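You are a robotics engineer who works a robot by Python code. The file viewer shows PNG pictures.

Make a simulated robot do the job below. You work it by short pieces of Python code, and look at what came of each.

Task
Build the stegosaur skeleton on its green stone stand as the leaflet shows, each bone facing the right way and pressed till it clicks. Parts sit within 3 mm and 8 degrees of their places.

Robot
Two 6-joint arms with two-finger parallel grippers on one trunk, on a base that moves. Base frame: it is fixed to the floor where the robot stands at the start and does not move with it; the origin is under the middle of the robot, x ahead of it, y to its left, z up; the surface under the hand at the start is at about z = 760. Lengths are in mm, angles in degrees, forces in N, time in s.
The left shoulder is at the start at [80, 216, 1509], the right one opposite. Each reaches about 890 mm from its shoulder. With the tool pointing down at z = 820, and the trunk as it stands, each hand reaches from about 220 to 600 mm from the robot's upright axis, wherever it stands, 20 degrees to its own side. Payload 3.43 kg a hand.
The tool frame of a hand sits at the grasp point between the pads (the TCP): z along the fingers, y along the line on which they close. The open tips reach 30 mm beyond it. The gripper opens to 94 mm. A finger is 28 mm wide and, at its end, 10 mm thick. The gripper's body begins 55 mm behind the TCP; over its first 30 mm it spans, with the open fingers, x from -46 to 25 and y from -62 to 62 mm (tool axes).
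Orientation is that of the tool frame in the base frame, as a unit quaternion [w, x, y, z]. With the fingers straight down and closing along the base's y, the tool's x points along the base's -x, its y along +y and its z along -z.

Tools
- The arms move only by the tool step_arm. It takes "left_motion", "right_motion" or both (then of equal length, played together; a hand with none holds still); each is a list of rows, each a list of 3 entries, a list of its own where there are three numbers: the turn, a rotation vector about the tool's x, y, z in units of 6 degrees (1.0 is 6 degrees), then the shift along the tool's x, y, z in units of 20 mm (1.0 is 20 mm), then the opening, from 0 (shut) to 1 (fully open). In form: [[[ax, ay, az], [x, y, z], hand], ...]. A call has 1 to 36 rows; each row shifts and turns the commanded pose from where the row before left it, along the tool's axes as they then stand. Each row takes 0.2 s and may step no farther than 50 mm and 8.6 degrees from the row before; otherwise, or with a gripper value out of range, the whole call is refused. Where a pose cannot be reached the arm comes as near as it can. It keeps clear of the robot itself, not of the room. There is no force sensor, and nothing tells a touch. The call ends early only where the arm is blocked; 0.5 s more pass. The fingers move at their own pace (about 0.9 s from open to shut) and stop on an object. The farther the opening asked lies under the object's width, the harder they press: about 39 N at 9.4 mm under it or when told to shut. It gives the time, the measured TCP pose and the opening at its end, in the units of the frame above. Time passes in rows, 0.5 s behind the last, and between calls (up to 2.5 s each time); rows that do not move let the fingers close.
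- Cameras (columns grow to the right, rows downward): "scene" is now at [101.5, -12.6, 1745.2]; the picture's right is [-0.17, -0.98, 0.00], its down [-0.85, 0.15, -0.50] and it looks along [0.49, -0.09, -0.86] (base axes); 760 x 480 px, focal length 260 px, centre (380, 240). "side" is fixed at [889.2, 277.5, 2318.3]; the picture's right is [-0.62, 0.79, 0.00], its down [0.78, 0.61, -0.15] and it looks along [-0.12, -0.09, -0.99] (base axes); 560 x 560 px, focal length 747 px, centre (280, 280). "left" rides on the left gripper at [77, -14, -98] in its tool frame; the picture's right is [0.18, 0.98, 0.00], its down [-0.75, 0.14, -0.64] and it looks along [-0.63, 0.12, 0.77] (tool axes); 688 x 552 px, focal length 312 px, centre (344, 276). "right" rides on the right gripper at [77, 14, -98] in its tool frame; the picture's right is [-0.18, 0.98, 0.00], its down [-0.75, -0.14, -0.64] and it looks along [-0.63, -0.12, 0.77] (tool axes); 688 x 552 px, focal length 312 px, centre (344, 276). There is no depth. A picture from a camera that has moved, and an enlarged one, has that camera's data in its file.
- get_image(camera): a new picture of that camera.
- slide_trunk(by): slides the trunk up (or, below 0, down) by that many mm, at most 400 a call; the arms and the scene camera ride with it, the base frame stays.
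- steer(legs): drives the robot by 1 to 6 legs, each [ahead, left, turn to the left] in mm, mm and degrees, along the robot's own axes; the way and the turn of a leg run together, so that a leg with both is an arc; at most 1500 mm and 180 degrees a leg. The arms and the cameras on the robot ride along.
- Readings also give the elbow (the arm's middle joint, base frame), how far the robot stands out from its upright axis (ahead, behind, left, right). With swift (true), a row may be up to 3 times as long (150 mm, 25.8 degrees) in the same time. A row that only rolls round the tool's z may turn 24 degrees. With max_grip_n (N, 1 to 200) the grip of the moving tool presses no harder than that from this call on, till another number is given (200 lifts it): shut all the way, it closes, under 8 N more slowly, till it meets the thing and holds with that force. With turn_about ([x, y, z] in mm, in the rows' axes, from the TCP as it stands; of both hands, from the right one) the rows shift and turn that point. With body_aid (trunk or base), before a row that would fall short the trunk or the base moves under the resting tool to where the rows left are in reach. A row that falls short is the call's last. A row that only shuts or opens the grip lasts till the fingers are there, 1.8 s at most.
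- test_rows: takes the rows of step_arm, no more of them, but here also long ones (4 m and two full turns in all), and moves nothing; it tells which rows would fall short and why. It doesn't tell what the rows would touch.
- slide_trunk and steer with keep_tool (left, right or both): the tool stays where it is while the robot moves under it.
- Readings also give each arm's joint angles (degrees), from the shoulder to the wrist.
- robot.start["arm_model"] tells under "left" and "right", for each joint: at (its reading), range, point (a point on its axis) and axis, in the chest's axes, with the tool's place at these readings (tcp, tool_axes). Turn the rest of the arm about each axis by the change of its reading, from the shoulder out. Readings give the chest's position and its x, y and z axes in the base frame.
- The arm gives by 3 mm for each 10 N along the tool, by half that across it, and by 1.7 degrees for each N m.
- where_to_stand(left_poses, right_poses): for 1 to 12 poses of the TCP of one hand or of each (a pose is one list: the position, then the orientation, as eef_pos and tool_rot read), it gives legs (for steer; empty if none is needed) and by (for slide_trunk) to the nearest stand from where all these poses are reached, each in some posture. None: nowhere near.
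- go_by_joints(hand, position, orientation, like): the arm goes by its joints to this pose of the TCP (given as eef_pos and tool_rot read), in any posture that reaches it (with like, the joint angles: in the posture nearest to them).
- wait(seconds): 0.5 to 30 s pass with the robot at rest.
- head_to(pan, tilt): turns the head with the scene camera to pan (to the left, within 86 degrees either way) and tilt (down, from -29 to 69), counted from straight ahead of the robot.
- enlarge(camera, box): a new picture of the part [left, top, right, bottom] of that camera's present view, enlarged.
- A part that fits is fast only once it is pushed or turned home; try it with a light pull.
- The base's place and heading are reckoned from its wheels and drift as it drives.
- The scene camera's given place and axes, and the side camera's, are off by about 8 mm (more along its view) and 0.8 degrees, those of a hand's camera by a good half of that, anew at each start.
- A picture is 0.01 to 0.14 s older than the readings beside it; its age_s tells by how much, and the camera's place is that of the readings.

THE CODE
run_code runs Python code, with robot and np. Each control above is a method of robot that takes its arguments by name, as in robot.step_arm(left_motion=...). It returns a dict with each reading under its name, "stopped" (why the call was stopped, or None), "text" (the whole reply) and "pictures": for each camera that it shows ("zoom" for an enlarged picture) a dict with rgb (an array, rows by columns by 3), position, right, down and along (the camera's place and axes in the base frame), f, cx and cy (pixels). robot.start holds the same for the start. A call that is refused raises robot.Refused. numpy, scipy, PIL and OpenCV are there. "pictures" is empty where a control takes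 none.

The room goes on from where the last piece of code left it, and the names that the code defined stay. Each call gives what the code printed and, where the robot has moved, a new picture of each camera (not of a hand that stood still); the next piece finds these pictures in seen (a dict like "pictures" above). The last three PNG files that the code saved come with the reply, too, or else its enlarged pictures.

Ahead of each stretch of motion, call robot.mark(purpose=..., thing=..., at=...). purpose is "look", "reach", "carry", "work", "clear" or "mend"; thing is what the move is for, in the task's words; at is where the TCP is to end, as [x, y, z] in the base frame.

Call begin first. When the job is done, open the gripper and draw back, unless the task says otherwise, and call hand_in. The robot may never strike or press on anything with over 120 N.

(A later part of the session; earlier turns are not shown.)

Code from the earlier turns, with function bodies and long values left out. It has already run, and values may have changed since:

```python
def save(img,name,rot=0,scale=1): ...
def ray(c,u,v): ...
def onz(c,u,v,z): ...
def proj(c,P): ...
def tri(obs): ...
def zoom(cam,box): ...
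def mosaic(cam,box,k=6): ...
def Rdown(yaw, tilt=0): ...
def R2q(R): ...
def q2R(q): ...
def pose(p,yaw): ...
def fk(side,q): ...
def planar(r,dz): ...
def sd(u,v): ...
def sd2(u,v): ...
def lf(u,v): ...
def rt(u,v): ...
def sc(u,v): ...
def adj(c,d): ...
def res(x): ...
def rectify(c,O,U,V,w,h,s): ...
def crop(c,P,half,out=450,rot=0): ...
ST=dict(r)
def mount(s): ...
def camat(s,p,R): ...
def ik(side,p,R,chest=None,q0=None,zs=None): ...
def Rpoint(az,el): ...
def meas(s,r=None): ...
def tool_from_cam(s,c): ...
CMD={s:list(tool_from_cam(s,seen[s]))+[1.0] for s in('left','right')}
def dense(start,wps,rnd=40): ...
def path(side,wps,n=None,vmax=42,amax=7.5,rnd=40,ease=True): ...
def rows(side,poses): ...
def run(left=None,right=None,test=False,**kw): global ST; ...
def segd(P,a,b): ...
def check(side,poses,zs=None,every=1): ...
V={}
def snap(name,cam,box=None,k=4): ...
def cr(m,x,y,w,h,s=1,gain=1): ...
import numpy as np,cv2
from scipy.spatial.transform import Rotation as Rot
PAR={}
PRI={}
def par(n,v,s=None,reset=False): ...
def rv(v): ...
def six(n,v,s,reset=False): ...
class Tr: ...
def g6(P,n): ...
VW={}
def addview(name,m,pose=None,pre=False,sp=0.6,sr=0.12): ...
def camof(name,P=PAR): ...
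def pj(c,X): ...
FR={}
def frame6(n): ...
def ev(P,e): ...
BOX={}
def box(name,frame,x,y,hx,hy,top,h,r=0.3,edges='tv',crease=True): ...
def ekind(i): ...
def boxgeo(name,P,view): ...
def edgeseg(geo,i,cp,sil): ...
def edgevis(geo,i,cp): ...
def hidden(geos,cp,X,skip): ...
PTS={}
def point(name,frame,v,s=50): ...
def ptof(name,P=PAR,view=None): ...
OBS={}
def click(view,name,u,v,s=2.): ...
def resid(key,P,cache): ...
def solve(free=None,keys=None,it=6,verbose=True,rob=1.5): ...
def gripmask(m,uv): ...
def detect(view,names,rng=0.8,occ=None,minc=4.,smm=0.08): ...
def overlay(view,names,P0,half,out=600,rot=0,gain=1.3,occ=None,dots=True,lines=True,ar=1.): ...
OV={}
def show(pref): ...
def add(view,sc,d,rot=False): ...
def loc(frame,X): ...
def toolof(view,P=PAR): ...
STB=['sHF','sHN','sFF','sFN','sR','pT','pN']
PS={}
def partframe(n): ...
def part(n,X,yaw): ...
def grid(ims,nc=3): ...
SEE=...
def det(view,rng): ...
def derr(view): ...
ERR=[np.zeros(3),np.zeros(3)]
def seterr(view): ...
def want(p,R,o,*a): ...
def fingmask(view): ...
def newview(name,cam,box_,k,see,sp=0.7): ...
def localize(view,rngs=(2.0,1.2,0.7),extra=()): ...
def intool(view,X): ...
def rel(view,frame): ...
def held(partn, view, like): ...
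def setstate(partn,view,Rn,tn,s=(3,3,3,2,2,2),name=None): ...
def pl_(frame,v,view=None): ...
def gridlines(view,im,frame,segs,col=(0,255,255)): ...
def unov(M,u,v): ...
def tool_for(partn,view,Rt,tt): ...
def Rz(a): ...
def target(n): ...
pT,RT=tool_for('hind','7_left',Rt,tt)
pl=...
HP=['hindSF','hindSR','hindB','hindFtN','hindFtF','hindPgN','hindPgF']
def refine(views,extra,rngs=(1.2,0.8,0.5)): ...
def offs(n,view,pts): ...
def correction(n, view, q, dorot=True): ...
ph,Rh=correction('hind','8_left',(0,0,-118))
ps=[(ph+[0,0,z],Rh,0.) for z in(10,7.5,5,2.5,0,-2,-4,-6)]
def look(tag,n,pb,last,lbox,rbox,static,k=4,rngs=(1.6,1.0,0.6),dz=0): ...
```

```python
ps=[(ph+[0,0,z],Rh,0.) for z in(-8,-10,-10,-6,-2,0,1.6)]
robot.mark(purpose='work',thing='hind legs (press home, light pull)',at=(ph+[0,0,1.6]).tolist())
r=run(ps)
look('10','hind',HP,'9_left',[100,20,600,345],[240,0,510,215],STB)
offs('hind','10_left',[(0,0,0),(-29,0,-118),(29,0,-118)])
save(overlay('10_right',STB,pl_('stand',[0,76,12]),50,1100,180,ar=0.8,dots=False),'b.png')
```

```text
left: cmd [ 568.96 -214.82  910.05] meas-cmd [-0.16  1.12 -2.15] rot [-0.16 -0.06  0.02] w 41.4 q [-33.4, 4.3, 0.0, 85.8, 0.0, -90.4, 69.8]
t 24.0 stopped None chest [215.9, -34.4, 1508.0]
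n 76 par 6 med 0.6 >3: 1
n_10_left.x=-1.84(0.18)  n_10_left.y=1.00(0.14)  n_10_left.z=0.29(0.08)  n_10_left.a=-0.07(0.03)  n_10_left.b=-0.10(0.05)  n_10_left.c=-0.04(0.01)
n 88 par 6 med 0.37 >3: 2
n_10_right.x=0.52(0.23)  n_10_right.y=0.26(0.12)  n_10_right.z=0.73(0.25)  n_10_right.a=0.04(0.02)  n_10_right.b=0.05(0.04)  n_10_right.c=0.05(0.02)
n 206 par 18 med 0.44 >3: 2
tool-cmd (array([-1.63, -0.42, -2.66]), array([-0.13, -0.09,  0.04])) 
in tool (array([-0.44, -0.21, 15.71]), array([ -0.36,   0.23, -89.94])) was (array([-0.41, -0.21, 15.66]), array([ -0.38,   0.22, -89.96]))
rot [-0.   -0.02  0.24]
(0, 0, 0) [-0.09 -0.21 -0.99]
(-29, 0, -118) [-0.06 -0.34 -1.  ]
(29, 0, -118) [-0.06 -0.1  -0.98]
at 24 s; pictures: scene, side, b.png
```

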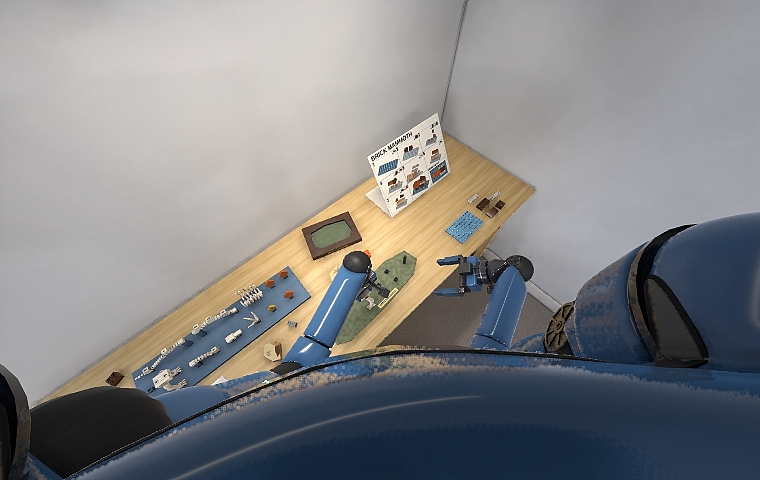

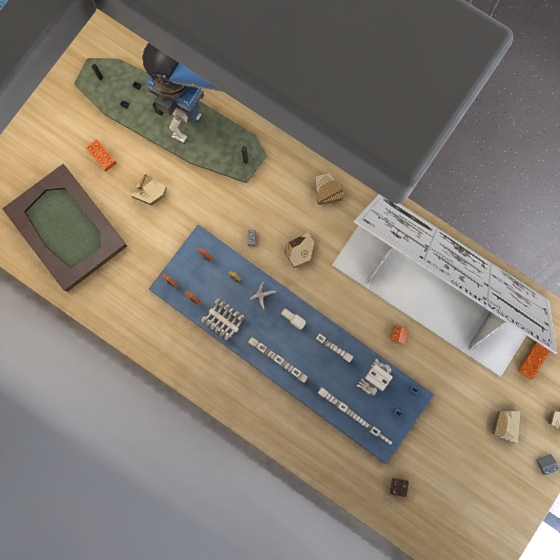

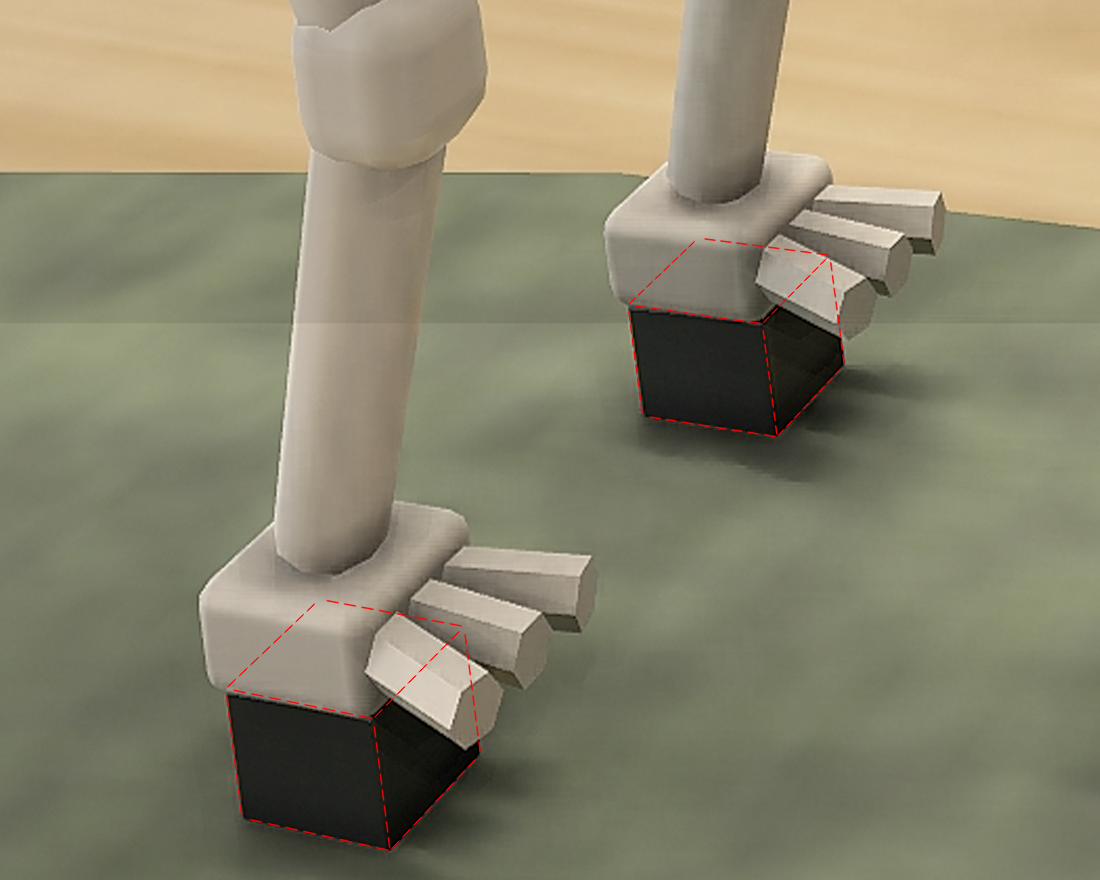

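```python
def placed(n,view):
    for v in VW:
        if v not in PS[n]: PS[n][v]=PS[n][None]
    R,t=FR[n](PAR,view);setstate(n,None,R,t,s=(1,1,1,0.3,0.3,0.5),name=n+'@s')
placed('hind','10_left')
p,R,o=CMD['left']
ERR[0]=np.array([-0.7,-0.1,0.8]);ERR[1]=np.array([-0.1,0.1,0.1])
R_,t_=FR['fore'](PAR,None);G=t_+[0,0,15.];Rg=Rdown(180+PAR['tray.c'])
rel0=[(p-[0,0,2.4],R,0.65)]
save_cmd=CMD['left'];CMD['left']=list(rel0[-1])
pl=path('left',[(p+[0,0,65],R,0.65,35),want([700,140,990],Rg,0.65,150),want(G+[0,0,70],Rg,0.65,45),want(G,Rg,0.62)])
CMD['left']=save_cmd
print(len(pl));print(check('left',pl,every=2))
```

```text
21
[[ 568.96 -214.82  921.99  -33.59    4.17   88.47  -93.15   69.91    0.    174.22]
 [ 579.04 -187.67  975.85  -30.15    1.4   101.37 -103.27   66.23    0.    168.12]
 [ 607.52 -110.94  979.19  -18.47   -5.39  109.29 -104.23   53.06    0.    155.8 ]
 [ 636.01  -34.19  982.25   -3.93   -9.57  113.88 -104.49   37.26    0.    136.91]
 [ 663.81   42.82  984.62   12.29  -10.45  115.11 -104.68   19.7     0.     97.39]
 [ 687.57  121.18  982.95   28.16   -8.42  112.92 -104.4     2.45    0.     57.87]
 [ 706.58  200.6   976.72   42.09   -3.96  107.37 -103.28  -11.55    0.     56.69]
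 [ 720.63  280.54  965.85   53.62    2.27   98.56 -100.69  -23.08    0.     51.54]
 [ 732.01  360.58  952.57   62.8    10.25   86.29  -96.4   -32.25    0.     46.79]
 [ 741.23  425.48  914.65   68.68   19.08   67.08  -86.03  -38.13    0.     47.94]
 [ 741.33  426.14  871.68   68.73   21.53   55.38  -76.77  -38.18    0.     40.31]]
at 24 s; pictures: none, as the robot has not moved
```

```python
robot.mark(purpose='clear',thing='hind legs',at=(p+[0,0,0]).tolist())
r=run(rel0)
robot.mark(purpose='reach',thing='fore legs',at=G.tolist())
r=run(pl)
FP=['foreSF','foreSR','foreB','foreFtN','foreFtF','forePgN','forePgF']
for n in('hoHN','hoHF'): BOX[n]['edges']='tvb'
for k in list(OBS):
    pass
newview('11_left','left',[100,20,600,345],4,FP[:5]+['hoHN','hoHF','tl1','tl2','nkS','trayB'])
localize('11_left')
print(derr('11_left'),rel('11_left','fore'))
save(overlay('11_left',SEE['11_left'],ptof('foreB')-[0,0,20],90,1000),'a.png')
```

```text
left: cmd [ 568.96 -214.82  907.65] meas-cmd [-1.06  0.12  1.15] rot [-0.15 -0.18  0.13] w 61.6 q [-33.5, 4.2, 0.0, 86.0, 0.0, -90.6, 69.8]
t 24.8 stopped None chest [215.5, -34.9, 1508.1]
left: cmd [741.33 426.14 871.68] meas-cmd [ 1.47  0.16 -0.38] rot [ 0.02 -0.13  0.05] w 58.7 q [68.6, 21.8, 0.0, 55.0, 0.0, -76.5, -37.9]
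t 29.4 stopped None chest [215.7, -34.9, 1508.0]
n 88 par 6 med 0.53 >3: 8
n_11_left.x=-0.60(0.09)  n_11_left.y=-0.08(0.08)  n_11_left.z=0.60(0.07)  n_11_left.a=-0.01(0.02)  n_11_left.b=0.11(0.03)  n_11_left.c=-0.00(0.02)
(array([ 0.19, -0.47, -0.29]), array([ 0.12, -0.13,  0.13])) (array([ 0.93,  0.36, 13.9 ]), array([  0.07,   0.33, -90.02]))
at 29 s; pictures: scene, left, side, a.png
```

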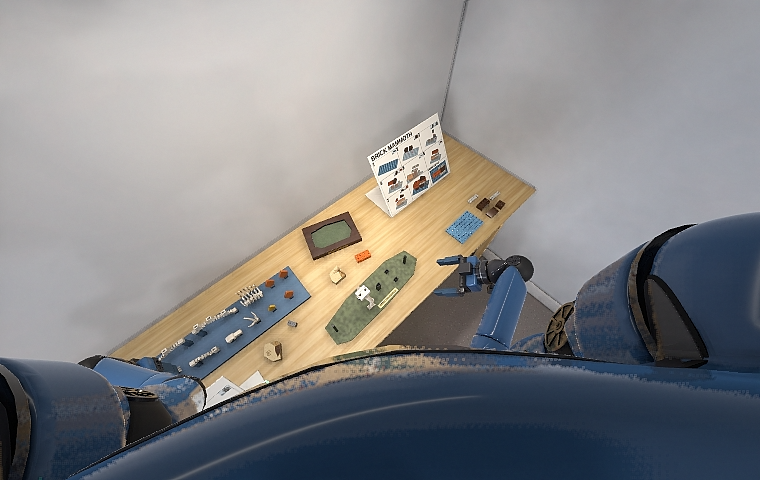

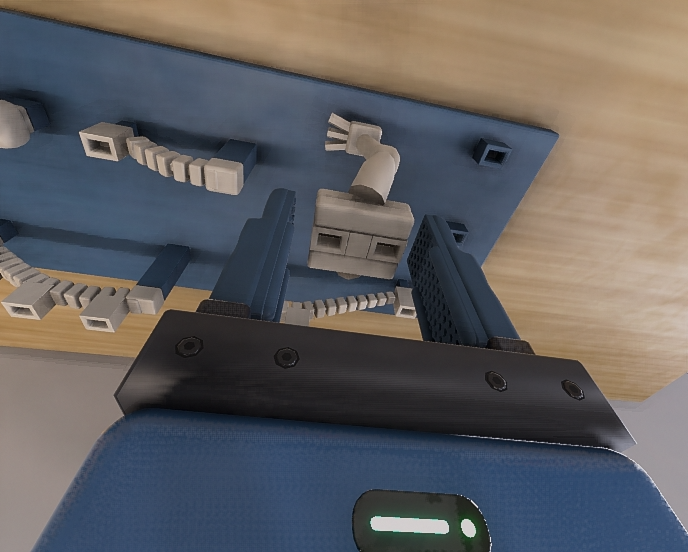

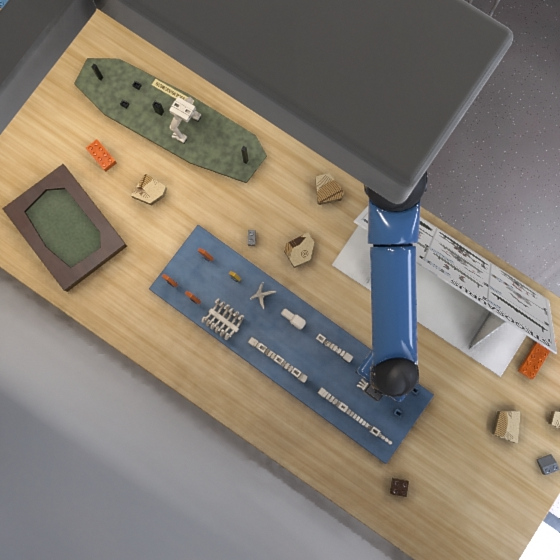

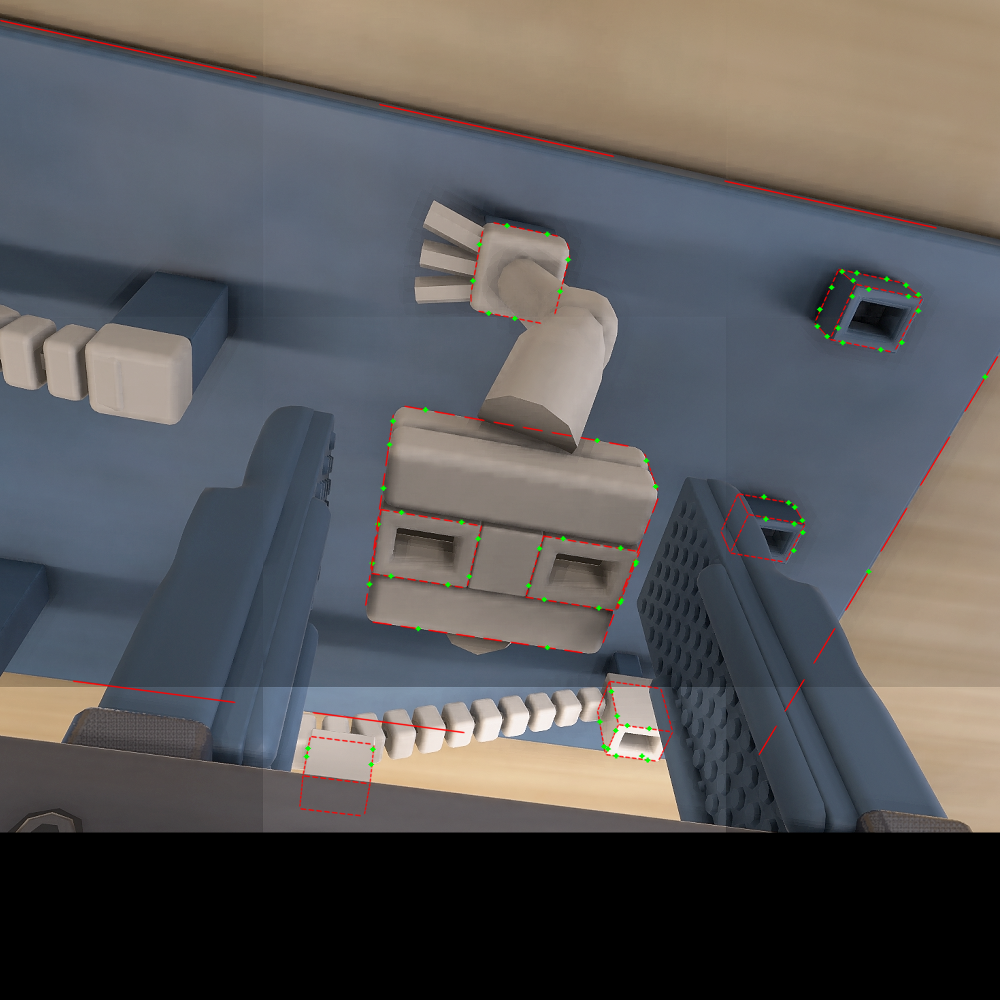

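```python
snap('11b_left','left',[0,80,270,340],5);addview('11b_left',V['11b_left'],pose='11_left');fingmask('11b_left')
def seq(side,*segs):
    # chain of explicit pose lists and ('path',wps,kw) pieces
    sv=CMD[side];out=[]
    for s in segs:
        ps=path(side,s[1],**(s[2] if len(s)>2 else {})) if isinstance(s,tuple) else s
        out+=ps;CMD[side]=list(ps[-1][:3])
    CMD[side]=sv;return out
def slide(by,keep=None):
    global ST
    z0=ST['chest position'][2]
    r=robot.slide_trunk(by=float(by),**({'keep_tool':keep} if keep else {}));ST=dict(r)
    for s in CMD:
        if keep not in(s,'both'): CMD[s][0]=CMD[s][0]+[0,0,by]
        p,R=meas(s);print(s,'meas-cmd',p-CMD[s][0],np.degrees(Rot.from_matrix(R@CMD[s][1].T).as_rotvec()))
    print('t',r['clock'],r['stopped'],r['chest position'],r['trunk travel left (down, up)']);return r
p,R,o=CMD['left'];Rv,pv=toolof('11_left');d=rel('11_left','fore')[0]
p1=p+Rv@np.array([d[0],d[1],0])
Rt,tt=target('fore');pT,RT=tool_for('fore','11_left',Rt,tt);pT=pT+RT@np.array([d[0],d[1],0]);print(pT)
ERR[0]=np.array([-1.0,-0.3,0.0]);ERR[1]=np.array([-0.1,0.0,0.05])
a=[(p1,R,0.55),(p1,R,0.)]
b=seq('left',a,[(p1+[0,0,z],R,0.) for z in(1,5,12)],('path',[(p1+[0,0,95],R,0,45),(np.array([728,150,966.]),R,0,150),want([675,-235,960],RT,0,80),want(pT+[0,0,12+70],RT,0)]))
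print(len(b));print(check('left',b[4:],every=3));print(check('left',[(b[-1][0]-[0,0,92],b[-1][1],0)],zs=1438))
robot.mark(purpose='reach',thing='fore legs',at=p1.tolist())
r=run(b[:2])
robot.mark(purpose='carry',thing='fore legs',at=(pT+[0,0,12]).tolist())
if 39<r['left_gripper_width']<43:
    r=run(b[2:])
    r=slide(-70)
```

```text
[ 589.55 -363.6   870.71]
28
[[ 740.38  426.45  883.68   68.88   20.69   58.94  -79.49  -38.33    0.     41.81]
 [ 739.49  406.68  961.89   67.08   15.96   80.14  -95.96  -36.53    0.     57.23]
 [ 733.89  281.84  966.32   53.01    4.31   96.23 -100.41  -22.47    0.     48.85]
 [ 725.34  156.55  965.59   34.19   -2.43  103.74 -101.21   -3.67    0.     71.34]
 [ 711.88   31.7   964.14   12.77   -3.1   104.19 -101.     19.4     0.    101.65]
 [ 695.19  -92.76  962.21   -6.73    2.78   97.29 -100.06   40.77    0.    140.84]
 [ 673.11 -216.18  959.87  -21.78   13.57   83.12  -96.77   57.9     0.    179.41]
 [ 614.85 -326.73  954.79  -35.17   24.3    66.35  -90.82   71.33    0.    245.99]]
[[ 590.55 -363.3   860.71  -39.36   30.06   52.56  -82.82   75.57    0.    250.15]]
left: cmd [740.38 426.45 871.68] meas-cmd [ 0.62 -1.05  0.32] rot [ 0.02 -0.24  0.05] w 41.3 q [68.8, 21.6, 0.0, 55.3, 0.0, -76.6, -38.1]
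t 30.8 stopped None chest [215.5, -34.9, 1508.0]
left: cmd [ 590.55 -363.3   952.71] meas-cmd [-1.15 -0.8   3.29] rot [-0.17  0.02 -0.17] w 41.3 q [-39.4, 28.9, 0.0, 58.8, -0.3, -87.7, 75.4]
t 36.5 stopped None chest [215.7, -35.2, 1508.0]
left meas-cmd [-0.95 -0.8   2.19] [-0.17  0.02 -0.17]
right meas-cmd [ 0.47 -0.48 -0.32] [0.1  0.02 0.  ]
t 37.9 None [215.4, -35.2, 1438.0] [-770.0, 70.0]
at 38 s; pictures: scene, right, left, side, 315_zoom.png, 316_zoom.png, 317_zoom.png
```

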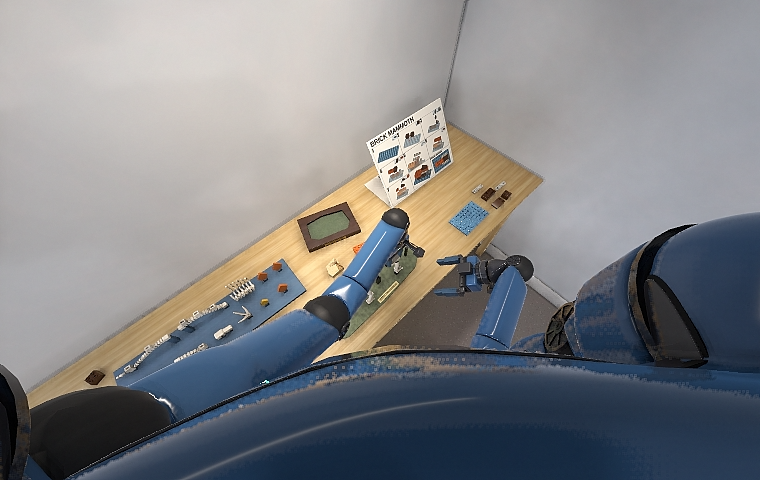

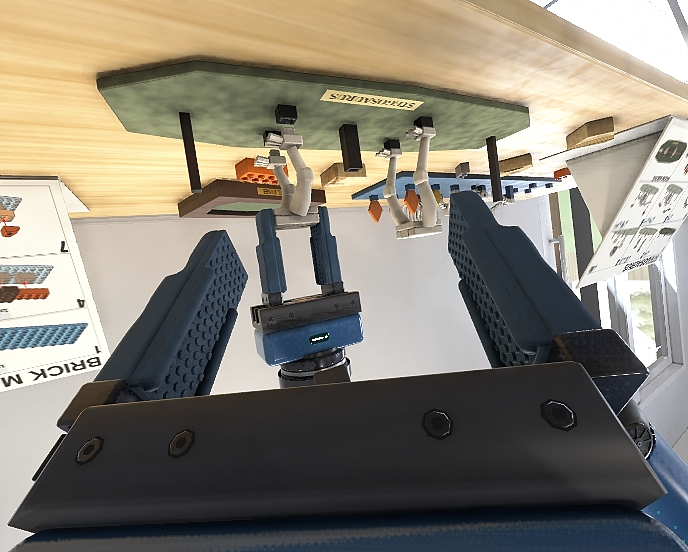

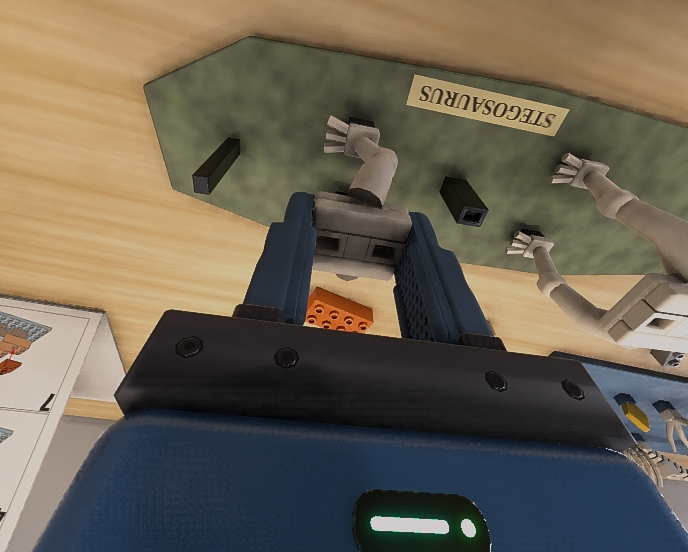

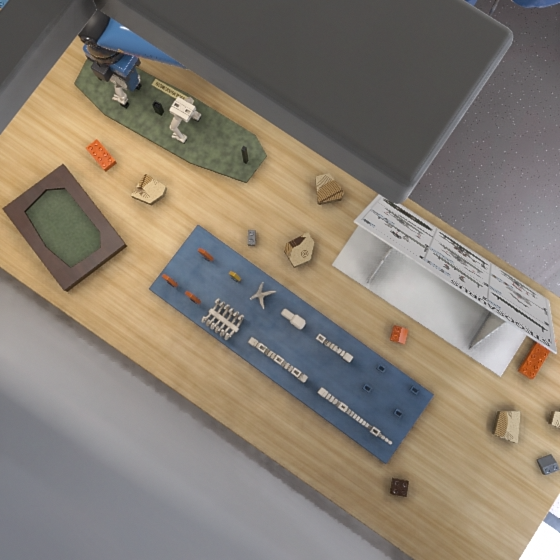

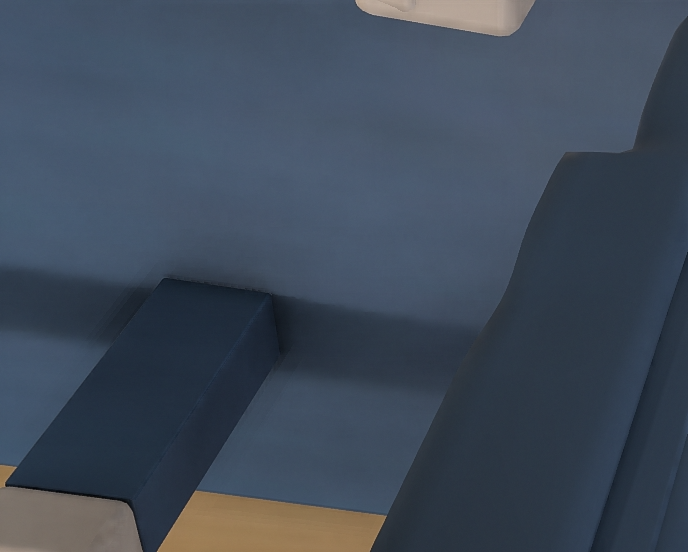

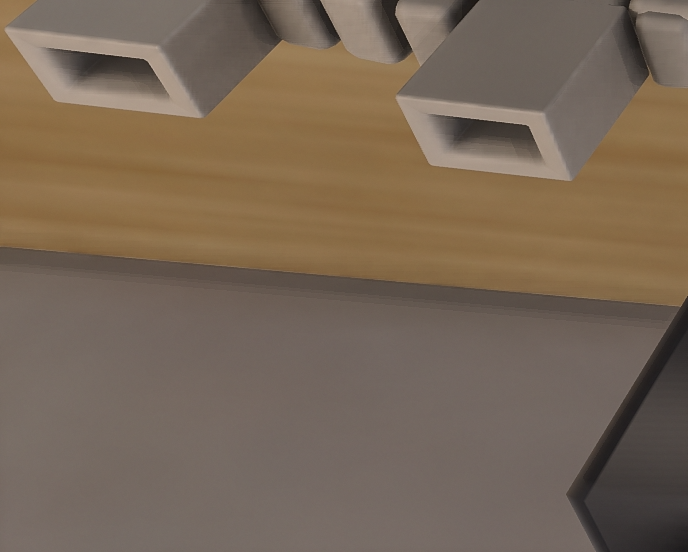

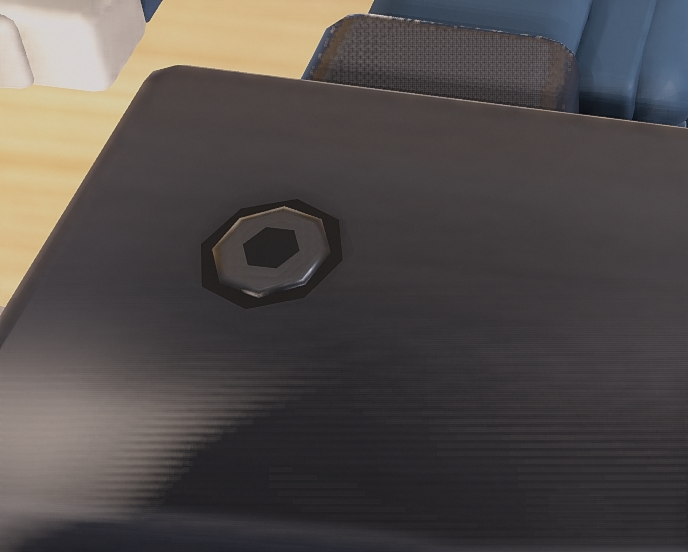

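```python
def look(tag,n,pb,last,lbox,rbox,static,k=4,rngs=(1.6,1.0,0.6),shift=(0,0,0)):
    l,rr=tag+'_left',tag+'_right'
    newview(l,'left',lbox,k,pb+static);newview(rr,'right',rbox,6,pb+static)
    for v in(l,rr):
        s=SEE[v];SEE[v]=[b for b in s if b not in pb];localize(v);SEE[v]=s
    held(n,l,last);PS[n][rr]=nm=f'{n}@{l}'
    for a,b in zip('xyz',toolof(l)[0]@np.array(shift,float)): PAR[nm+'.'+a]+=b
    refine([l,rr],[nm],rngs)
    print('tool-cmd',derr(l),'\nin tool',rel(l,n),'was',rel(last,n))
HS=['hindB','hindFtN','hindFtF']
look('12','fore',FP,'11_left',[150,50,688,350],[170,85,510,245],STB+HS,shift=(-d[0],-d[1],0))
offs('fore','12_left',[(0,0,0),(-25,0,-82),(25,0,-82)])
save(overlay('12_left',SEE['12_left'],ptof('foreB',PAR,'12_left')-[0,0,40],100,1000,ar=0.8),'a.png')
save(overlay('12_right',SEE['12_right'],pl_('stand',[0,-74,45]),70,1000,180,ar=0.9),'b.png')
```

```text
n 80 par 6 med 0.53 >3: 2
n_12_left.x=-0.71(0.11)  n_12_left.y=0.02(0.14)  n_12_left.z=0.38(0.09)  n_12_left.a=0.12(0.03)  n_12_left.b=0.03(0.03)  n_12_left.c=0.10(0.02)
n 112 par 6 med 0.55 >3: 6
n_12_right.x=0.41(0.17)  n_12_right.y=-0.05(0.10)  n_12_right.z=-0.78(0.20)  n_12_right.a=0.01(0.01)  n_12_right.b=0.03(0.04)  n_12_right.c=0.03(0.02)
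n 238 par 18 med 0.45 >3: 4
tool-cmd (array([-2.25, -0.65,  1.23]), array([-0.11,  0.04, -0.13])) 
in tool (array([-0.51, -0.19, 14.21]), array([ -0.01,   0.35, -90.04])) was (array([ 0.93,  0.36, 13.9 ]), array([  0.07,   0.33, -90.02]))
rot [-0.07  0.   -0.2 ]
(0, 0, 0) [-0.79 -0.36 12.93]
(-25, 0, -82) [-0.79 -0.37 12.93]
(25, 0, -82) [-0.79 -0.55 12.92]
at 38 s; pictures: a.png, b.png
```

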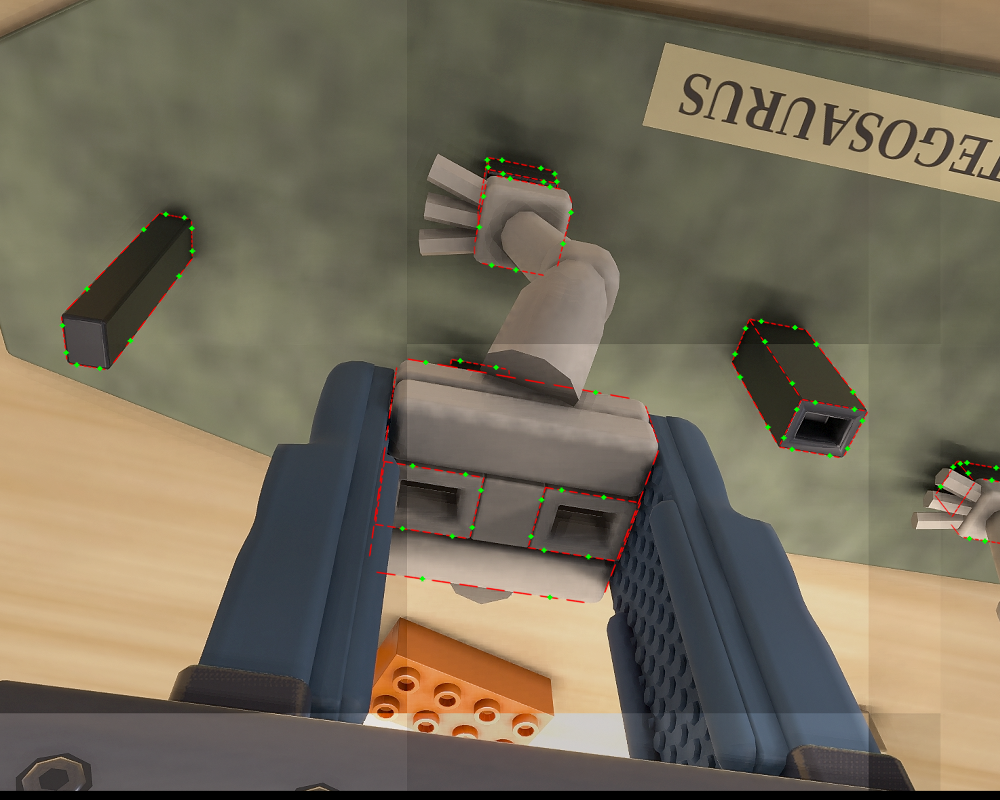

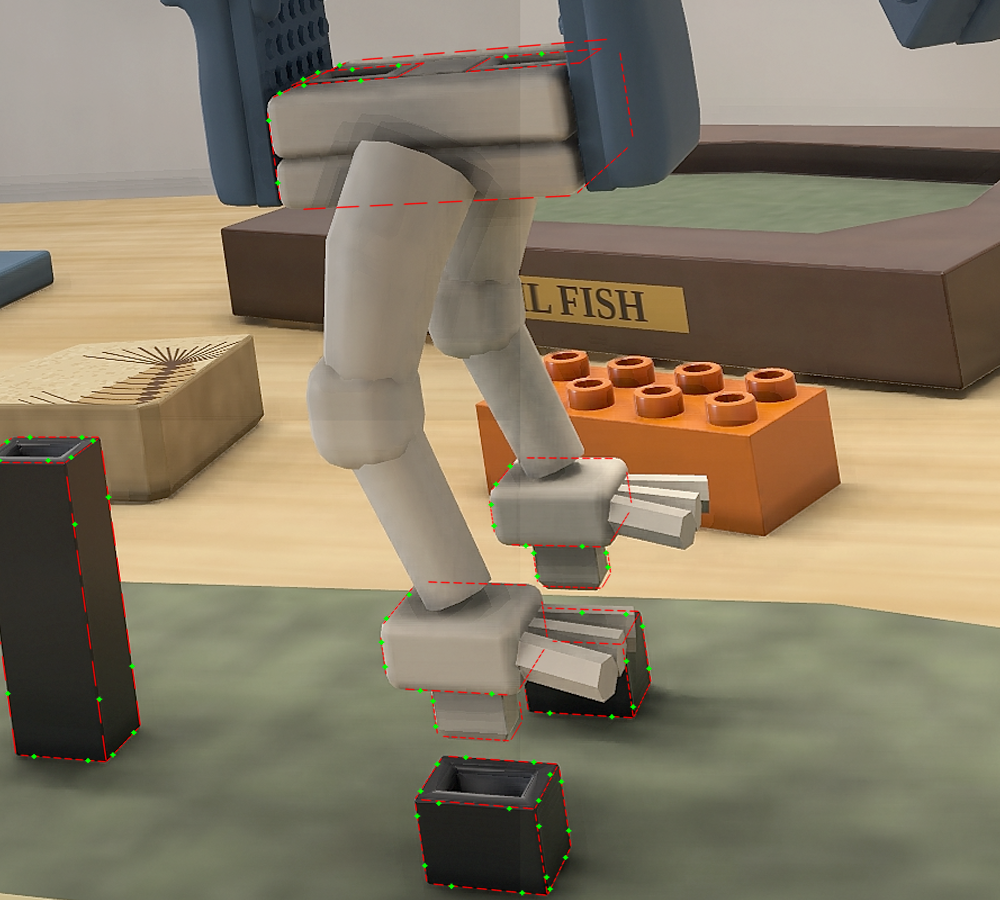

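```python
ph,Rh=correction('fore','12_left',(0,0,-82));print(ph,CMD['left'][0])
ps=[(ph+[0,0,z],Rh,0.) for z in(10,7,4,1,-2,-5,-8,-9,-9,-5,-1,1.5)]
robot.mark(purpose='work',thing='fore legs (press home, light pull)',at=(ph-[0,0,1]).tolist())
r=run(ps)
look('13','fore',FP,'12_left',[150,50,688,350],[170,85,510,245],STB+HS)
offs('fore','13_left',[(0,0,0),(-25,0,-82),(25,0,-82)])
save(overlay('13_right',STB,pl_('stand',[0,-74,45]),70,1000,180,ar=0.9,dots=False),'b.png')
```

```text
[ 591.28 -362.85  869.79] [ 590.55 -363.3   882.71]
left: cmd [ 591.28 -362.85  871.29] meas-cmd [-1.58 -0.15 -0.29] rot [-0.12 -0.09  0.2 ] w 41.3 q [-39.2, 29.2, 0.0, 55.9, -0.3, -85.1, 75.8]
t 40.8 stopped None chest [215.4, -37.0, 1436.9]
n 70 par 6 med 0.42 >3: 3
n_13_left.x=-1.05(0.18)  n_13_left.y=-2.17(0.14)  n_13_left.z=0.35(0.10)  n_13_left.a=-0.01(0.04)  n_13_left.b=-0.08(0.06)  n_13_left.c=-0.00(0.02)
n 110 par 6 med 0.59 >3: 5
n_13_right.x=0.57(0.17)  n_13_right.y=-1.04(0.10)  n_13_right.z=0.04(0.21)  n_13_right.a=-0.11(0.01)  n_13_right.b=-0.01(0.04)  n_13_right.c=0.11(0.02)
n 218 par 18 med 0.45 >3: 3
tool-cmd (array([-2.36, -0.67, -1.26]), array([-0.17, -0.06,  0.15])) 
in tool (array([-0.62, -0.19, 14.34]), array([  0.08,   0.4 , -90.03])) was (array([-0.51, -0.19, 14.21]), array([ -0.01,   0.35, -90.04]))
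rot [-0.05 -0.    0.3 ]
(0, 0, 0) [ 0.03 -0.02 -1.12]
(-25, 0, -82) [ 0.03 -0.22 -1.12]
(25, 0, -82) [ 0.03  0.04 -1.12]
at 41 s; pictures: scene, left, side, b.png
```

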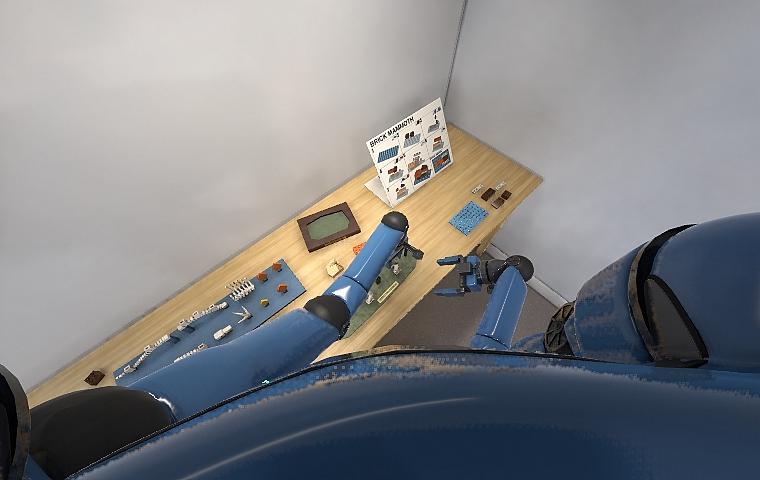

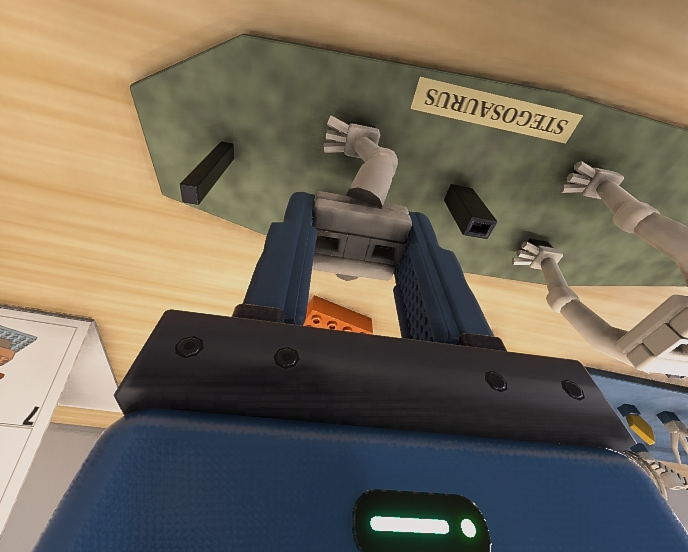

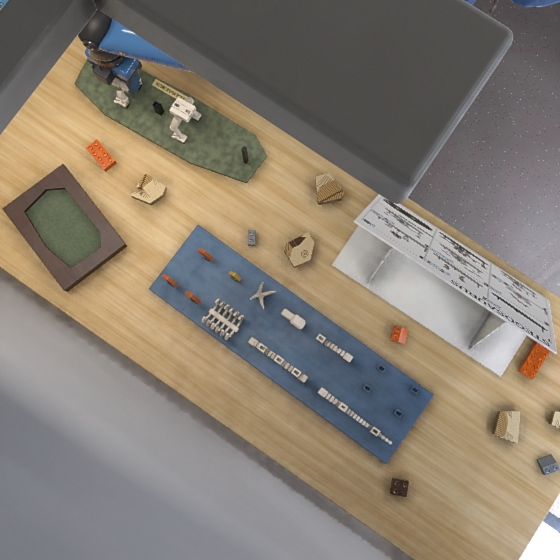

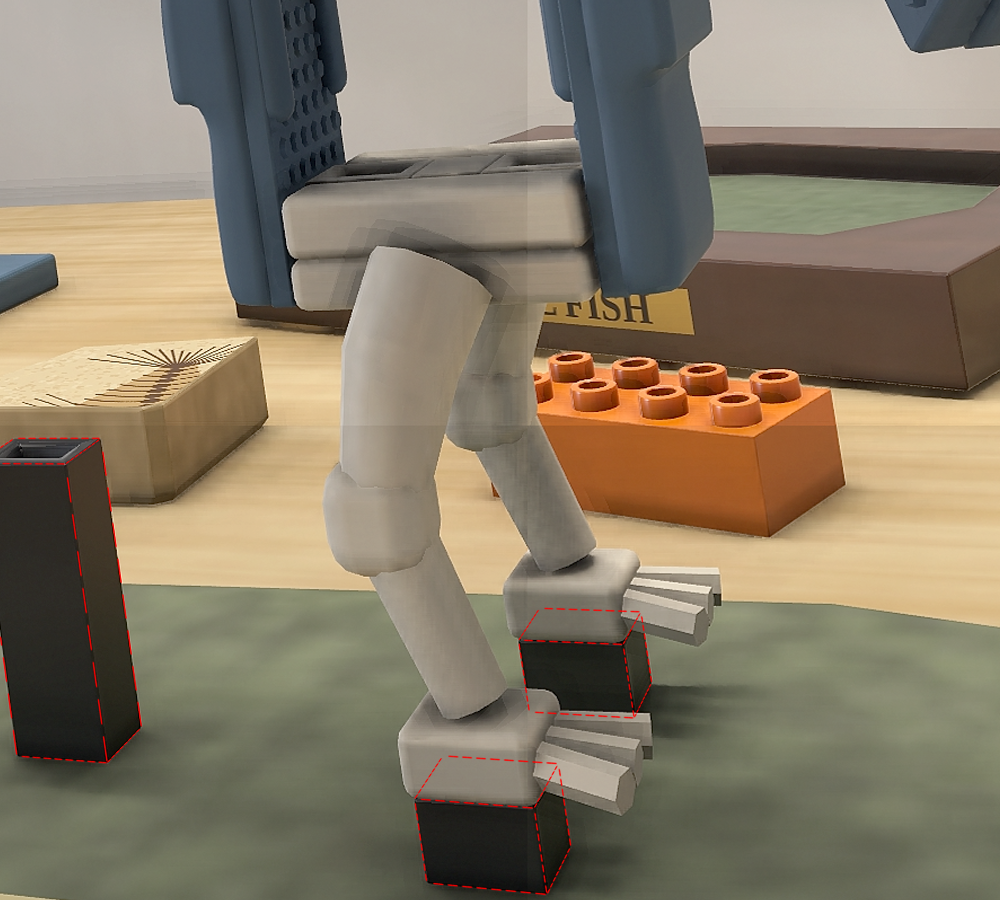

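```python
placed('fore','13_left')
print({n:loc('tray',g6(PAR,n+'@t')[:3]) for n in PS})
ty=PAR['tray.c']
part('ribs',pl_('tray',[47.3,-135.2,11.8]),ty);FR['ribs0']=frame6('ribs@t')
par('rb.hx',4.5,1.5);par('rb.hy',35,3);par('rb.top',9,3);par('rb.h',8,3);par('rb.r',2,1);par('rb.y',0,2);par('rb.py',0,3)
box('rbS','ribs',0,'rb.y','rb.hx','rb.hy','rb.top','rb.h',r='rb.r',edges='tvb',crease=False)
box('hoR','ribs0',0,'rb.py','so.hx','so.hy',-1,'st.sh',edges='vb')
fingmask('1_left')
RV=[('0_side_tray',0),('0_scene',0),('0_right',180),('1_left',180),('2_left',0),('2_right',180)]
P_=pl_('ribs',[0,0,25])
ims=[overlay(v,['rbS','hoR'],P_,55,480,rot,gain=1.2,dots=False) for v,rot in RV];OVr={v:OV[v].copy() for v,_ in RV}
save(grid(ims,3),'a.png')
```

```text
{'hind': array([-40.41, 264.94, 122.26]), 'fore': array([-40.43, 184.92,  86.25]), 'back': array([46.58,  7.02, 75.24]), 'neck': array([-40.46,  48.99,  32.24]), 'tail': array([ 46.6 , 163.01,  66.22])}
at 41 s; pictures: a.png
```

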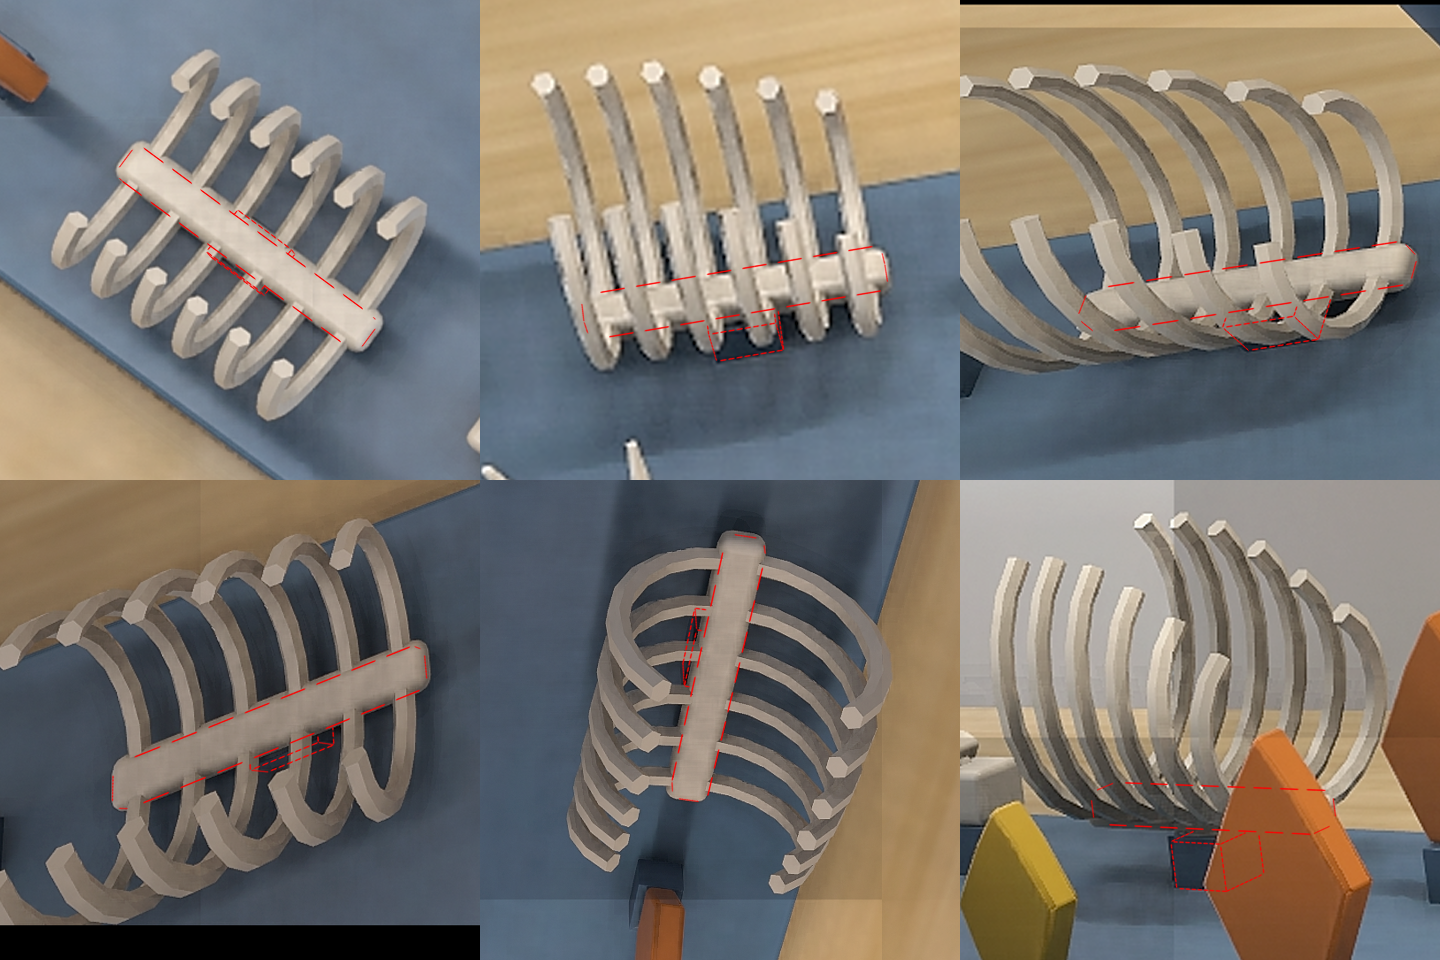

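```python
tips={'0_side_tray':[(283,371),(239,338),(197,306),(155,277),(116,249),(78,223)],'0_scene':[(63,84),(117,75),(172,72),(230,76),(289,88),(347,101)],'0_right':[None,(61,78),(127,75),(200,80),(277,91),(355,103)],'1_left':[(8,178),(69,153),(134,132),(204,114),(274,96),(343,79)],'2_left':[(372,237),(357,287),(342,329),(326,360),(312,383),(299,403)],'2_right':[(185,41),(222,41),(258,48),(299,68),(341,99),(385,133)]}
par('rb.d',12,1)
for i in range(6):
    par(f'rb.tx{i}',19.5,3);par(f'rb.tz{i}',69-i*4.5,10)
    PTS[f'rt{i}']=('ribs',(f'rb.tx{i}',(lambda i:lambda P:P['rb.d']*(2.5-i))(i),f'rb.tz{i}'))
    PTS[f'rn{i}']=('ribs',(f'-rb.tx{i}',(lambda i:lambda P:P['rb.d']*(2.5-i))(i),f'rb.tz{i}'))
    for v,l in tips.items():
        if l[i]: click(v,f'rt{i}',*unov(OVr[v],*l[i]),1.5/np.hypot(*OVr[v][0,:2])+0.3)
SEE['1_left']=['rbS','trayB'];SEE['2_left']+=['rbS'];SEE['0_side_tray']+=['rbS'];SEE['0_right']+=['rbS'];SEE['0_scene']+=['hoR'];SEE['2_right']+=['hoR']
PRI['rb.y']=(0,0.3);PRI['ribs@t.z']=(pl_('tray',[47.3,-135.2,11.8])[2],0.2);PRI['ribs@t.a']=(0,0.2);PRI['ribs@t.b']=(0,0.2)
for rng in(1.5,0.8):
    for v in('1_left','2_left','0_side_tray','0_right','0_scene','2_right'): det(v,rng)
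    solve(it=3)
show(['rb.','ribs@']);print(loc('tray',g6(PAR,'ribs@t')[:3]))
Rr_,tr_=FR['ribs'](PAR,None)
ims=[]
for y in(30,6,-6):
    im=np.ascontiguousarray(rectify(camof('2_left'),pl_('ribs',[-45,y,85]),Rr_[:,0],-Rr_[:,2],90,95,5))
    for x in range(-40,41,10): cv2.line(im,(int((x+45)*5),0),(int((x+45)*5),475),(255,255,0) if x else(255,0,0),1)
    for z in range(0,81,10): cv2.line(im,(0,int((85-z)*5)),(450,int((85-z)*5)),(255,255,0) if z else(255,0,0),1)
    ims.append(im)
save(np.hstack(ims),'a.png')
```

```text
n 2932 par 450 med 0.3 >3: 64
n 2948 par 450 med 0.3 >3: 47
ribs@t.x=843.46(0.27)  ribs@t.y=110.83(0.28)  ribs@t.z=783.08(0.19)  ribs@t.a=-0.06(0.13)  ribs@t.b=0.01(0.20)  ribs@t.c=2.83(0.12)  rb.hx=5.40(0.06)  rb.hy=35.97(0.10)  rb.top=7.69(0.58)  rb.h=6.39(1.13)  rb.r=1.94(0.83)  rb.y=0.10(0.14)  rb.py=0.22(0.30)  rb.d=12.02(0.05)  rb.tx0=19.48(0.31)  rb.tz0=66.16(0.37)  rb.tx1=19.53(0.30)  rb.tz1=66.18(0.33)  rb.tx2=19.41(0.29)  rb.tz2=64.27(0.33)  rb.tx3=19.41(0.29)  rb.tz3=59.31(0.34)  rb.tx4=19.55(0.28)  rb.tz4=52.01(0.35)  rb.tx5=19.88(0.27)  rb.tz5=43.89(0.36)
[  46.52 -135.09   12.09]
at 41 s; pictures: a.png
```

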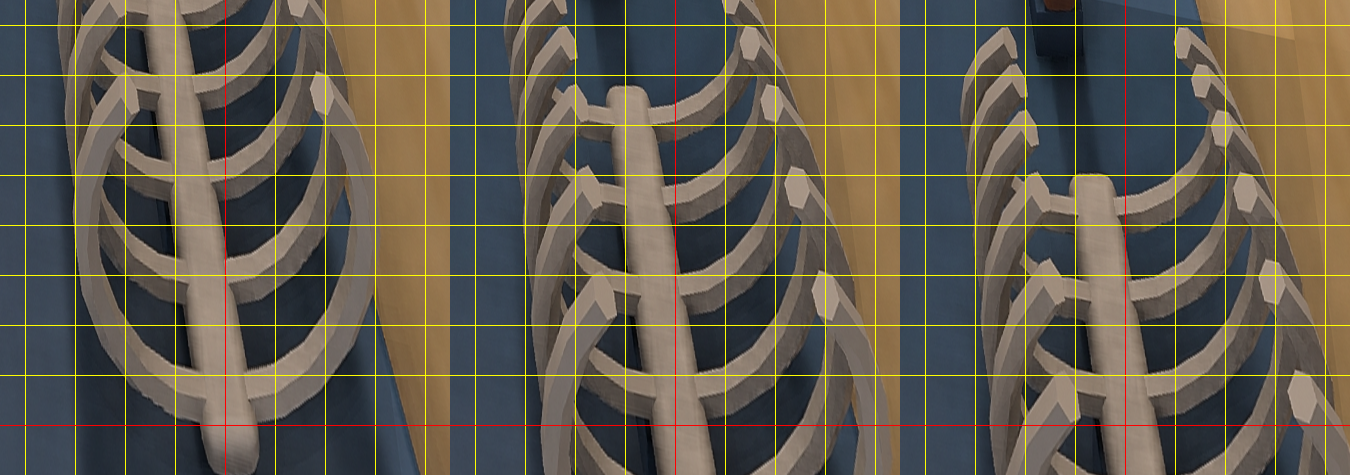

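```python
def release(o,dz=-2.5):
    p,R,_=CMD['left'];return [(p+[0,0,dz],R,o)]
p,R,o=CMD['left']
ERR[0]=np.array([-0.3,-0.3,0.6]);ERR[1]=np.array([-0.1,0.1,0.1])
R_,t_=FR['ribs'](PAR,None);G=t_+[0,0,54.];Rg=Rdown(90+PAR['tray.c'])
a=release(0.65)
b=seq('left',a,('path',[(p+[0,0,78],R,0.65,35),want(G+[0,0,105],Rg,0.82,55),want(G,Rg,0.82)]))
print(len(b));print(check('left',b,every=2))
run(b,test=True);
```

```text
21
[[ 591.28 -362.85  868.79  -39.15   29.24   55.72  -85.16   75.56    0.    247.22]
 [ 591.28 -362.85  912.26  -39.15   28.06   65.54  -93.79   75.51    0.    241.99]
 [ 607.61 -332.19  948.78  -36.06   24.33   78.06 -102.55   66.3     0.    218.81]
 [ 646.19 -259.77  947.59  -27.7    17.14   88.72 -105.92   43.15    0.    172.13]
 [ 685.11 -186.7   946.39  -17.76   12.07   95.62 -107.64   18.44    0.    139.3 ]
 [ 724.04 -113.62  945.18   -6.59    9.35   99.01 -108.24   -7.47    0.    117.61]
 [ 762.96  -40.55  943.98    5.08    9.18   98.99 -108.02  -33.88    0.     95.58]
 [ 801.89   32.53  942.77   16.33   11.6    95.56 -107.01  -59.87    0.     69.14]
 [ 825.17   76.23  940.83   22.53   14.18   91.67 -105.73  -80.84    0.     55.1 ]
 [ 843.76  111.13  879.95   27.1    16.37   77.62  -93.88  -86.5     0.     39.76]
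 [ 843.76  111.13  836.48   27.09   17.3    68.43  -85.61  -86.49    0.     37.02]]
every row is in reach
at 41 s; pictures: scene, side
```

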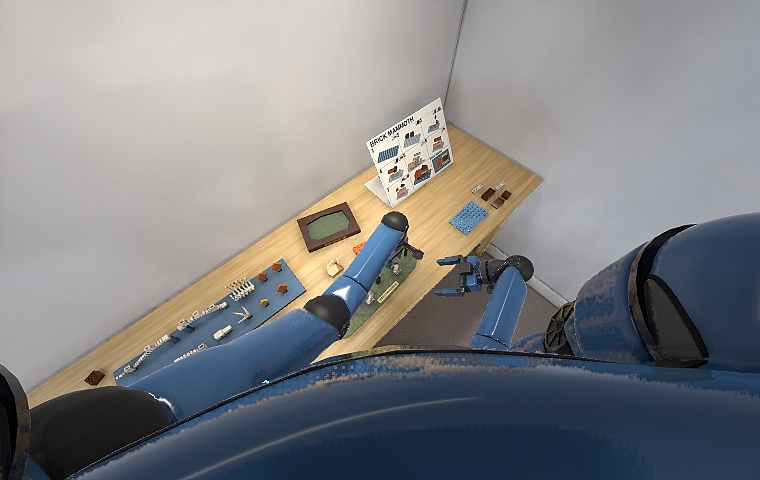

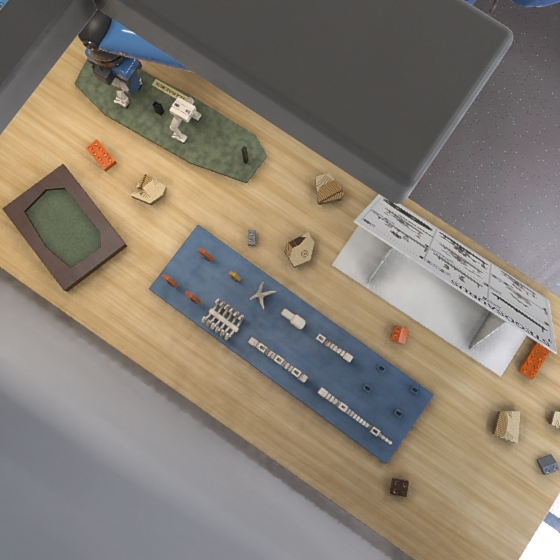

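```python
robot.mark(purpose='clear',thing='fore legs',at=a[0][0].tolist())
r=run(b[:1])
robot.mark(purpose='reach',thing='rib cage',at=G.tolist())
r=run(b[1:])
newview('14_left','left',[60,0,560,345],4,['rbS','bk3','trayB'])
RT_=[f'rt{i}' for i in range(6)]+[f'rn{i}' for i in range(6)]
localize('14_left')
print(derr('14_left'),rel('14_left','ribs'))
save(overlay('14_left',SEE['14_left']+RT_,pl_('ribs',[0,20,30]),85,1100,ar=0.9),'a.png')
```

```text
left: cmd [ 591.28 -362.85  868.79] meas-cmd [-0.78  0.65 -0.19] rot [-0.13  0.02  0.2 ] w 61.4 q [-39.2, 29.3, 0.0, 55.5, -0.3, -84.9, 75.7]
t 41.5 stopped None chest [215.1, -34.7, 1437.7]
left: cmd [843.76 111.13 836.48] meas-cmd [-1.56  1.17  0.72] rot [-0.18  0.18  0.1 ] w 77.5 q [27.1, 17.1, 0.0, 68.9, 0.1, -86.0, -86.4]
t 46.1 stopped None chest [214.9, -34.3, 1437.6]
n 8 par 6 med 0.2 >3: 0
n_14_left.x=-0.15(0.31)  n_14_left.y=-0.24(0.26)  n_14_left.z=-0.03(0.33)  n_14_left.a=-0.02(0.10)  n_14_left.b=0.01(0.11)  n_14_left.c=-0.02(0.09)
(array([-2.7 ,  1.47,  1.29]), array([-0.33,  0.12,  0.2 ])) (array([-1.67,  2.33, 54.69]), array([ 0.16, -0.01, -0.11]))
at 46 s; pictures: scene, left, side, a.png
```

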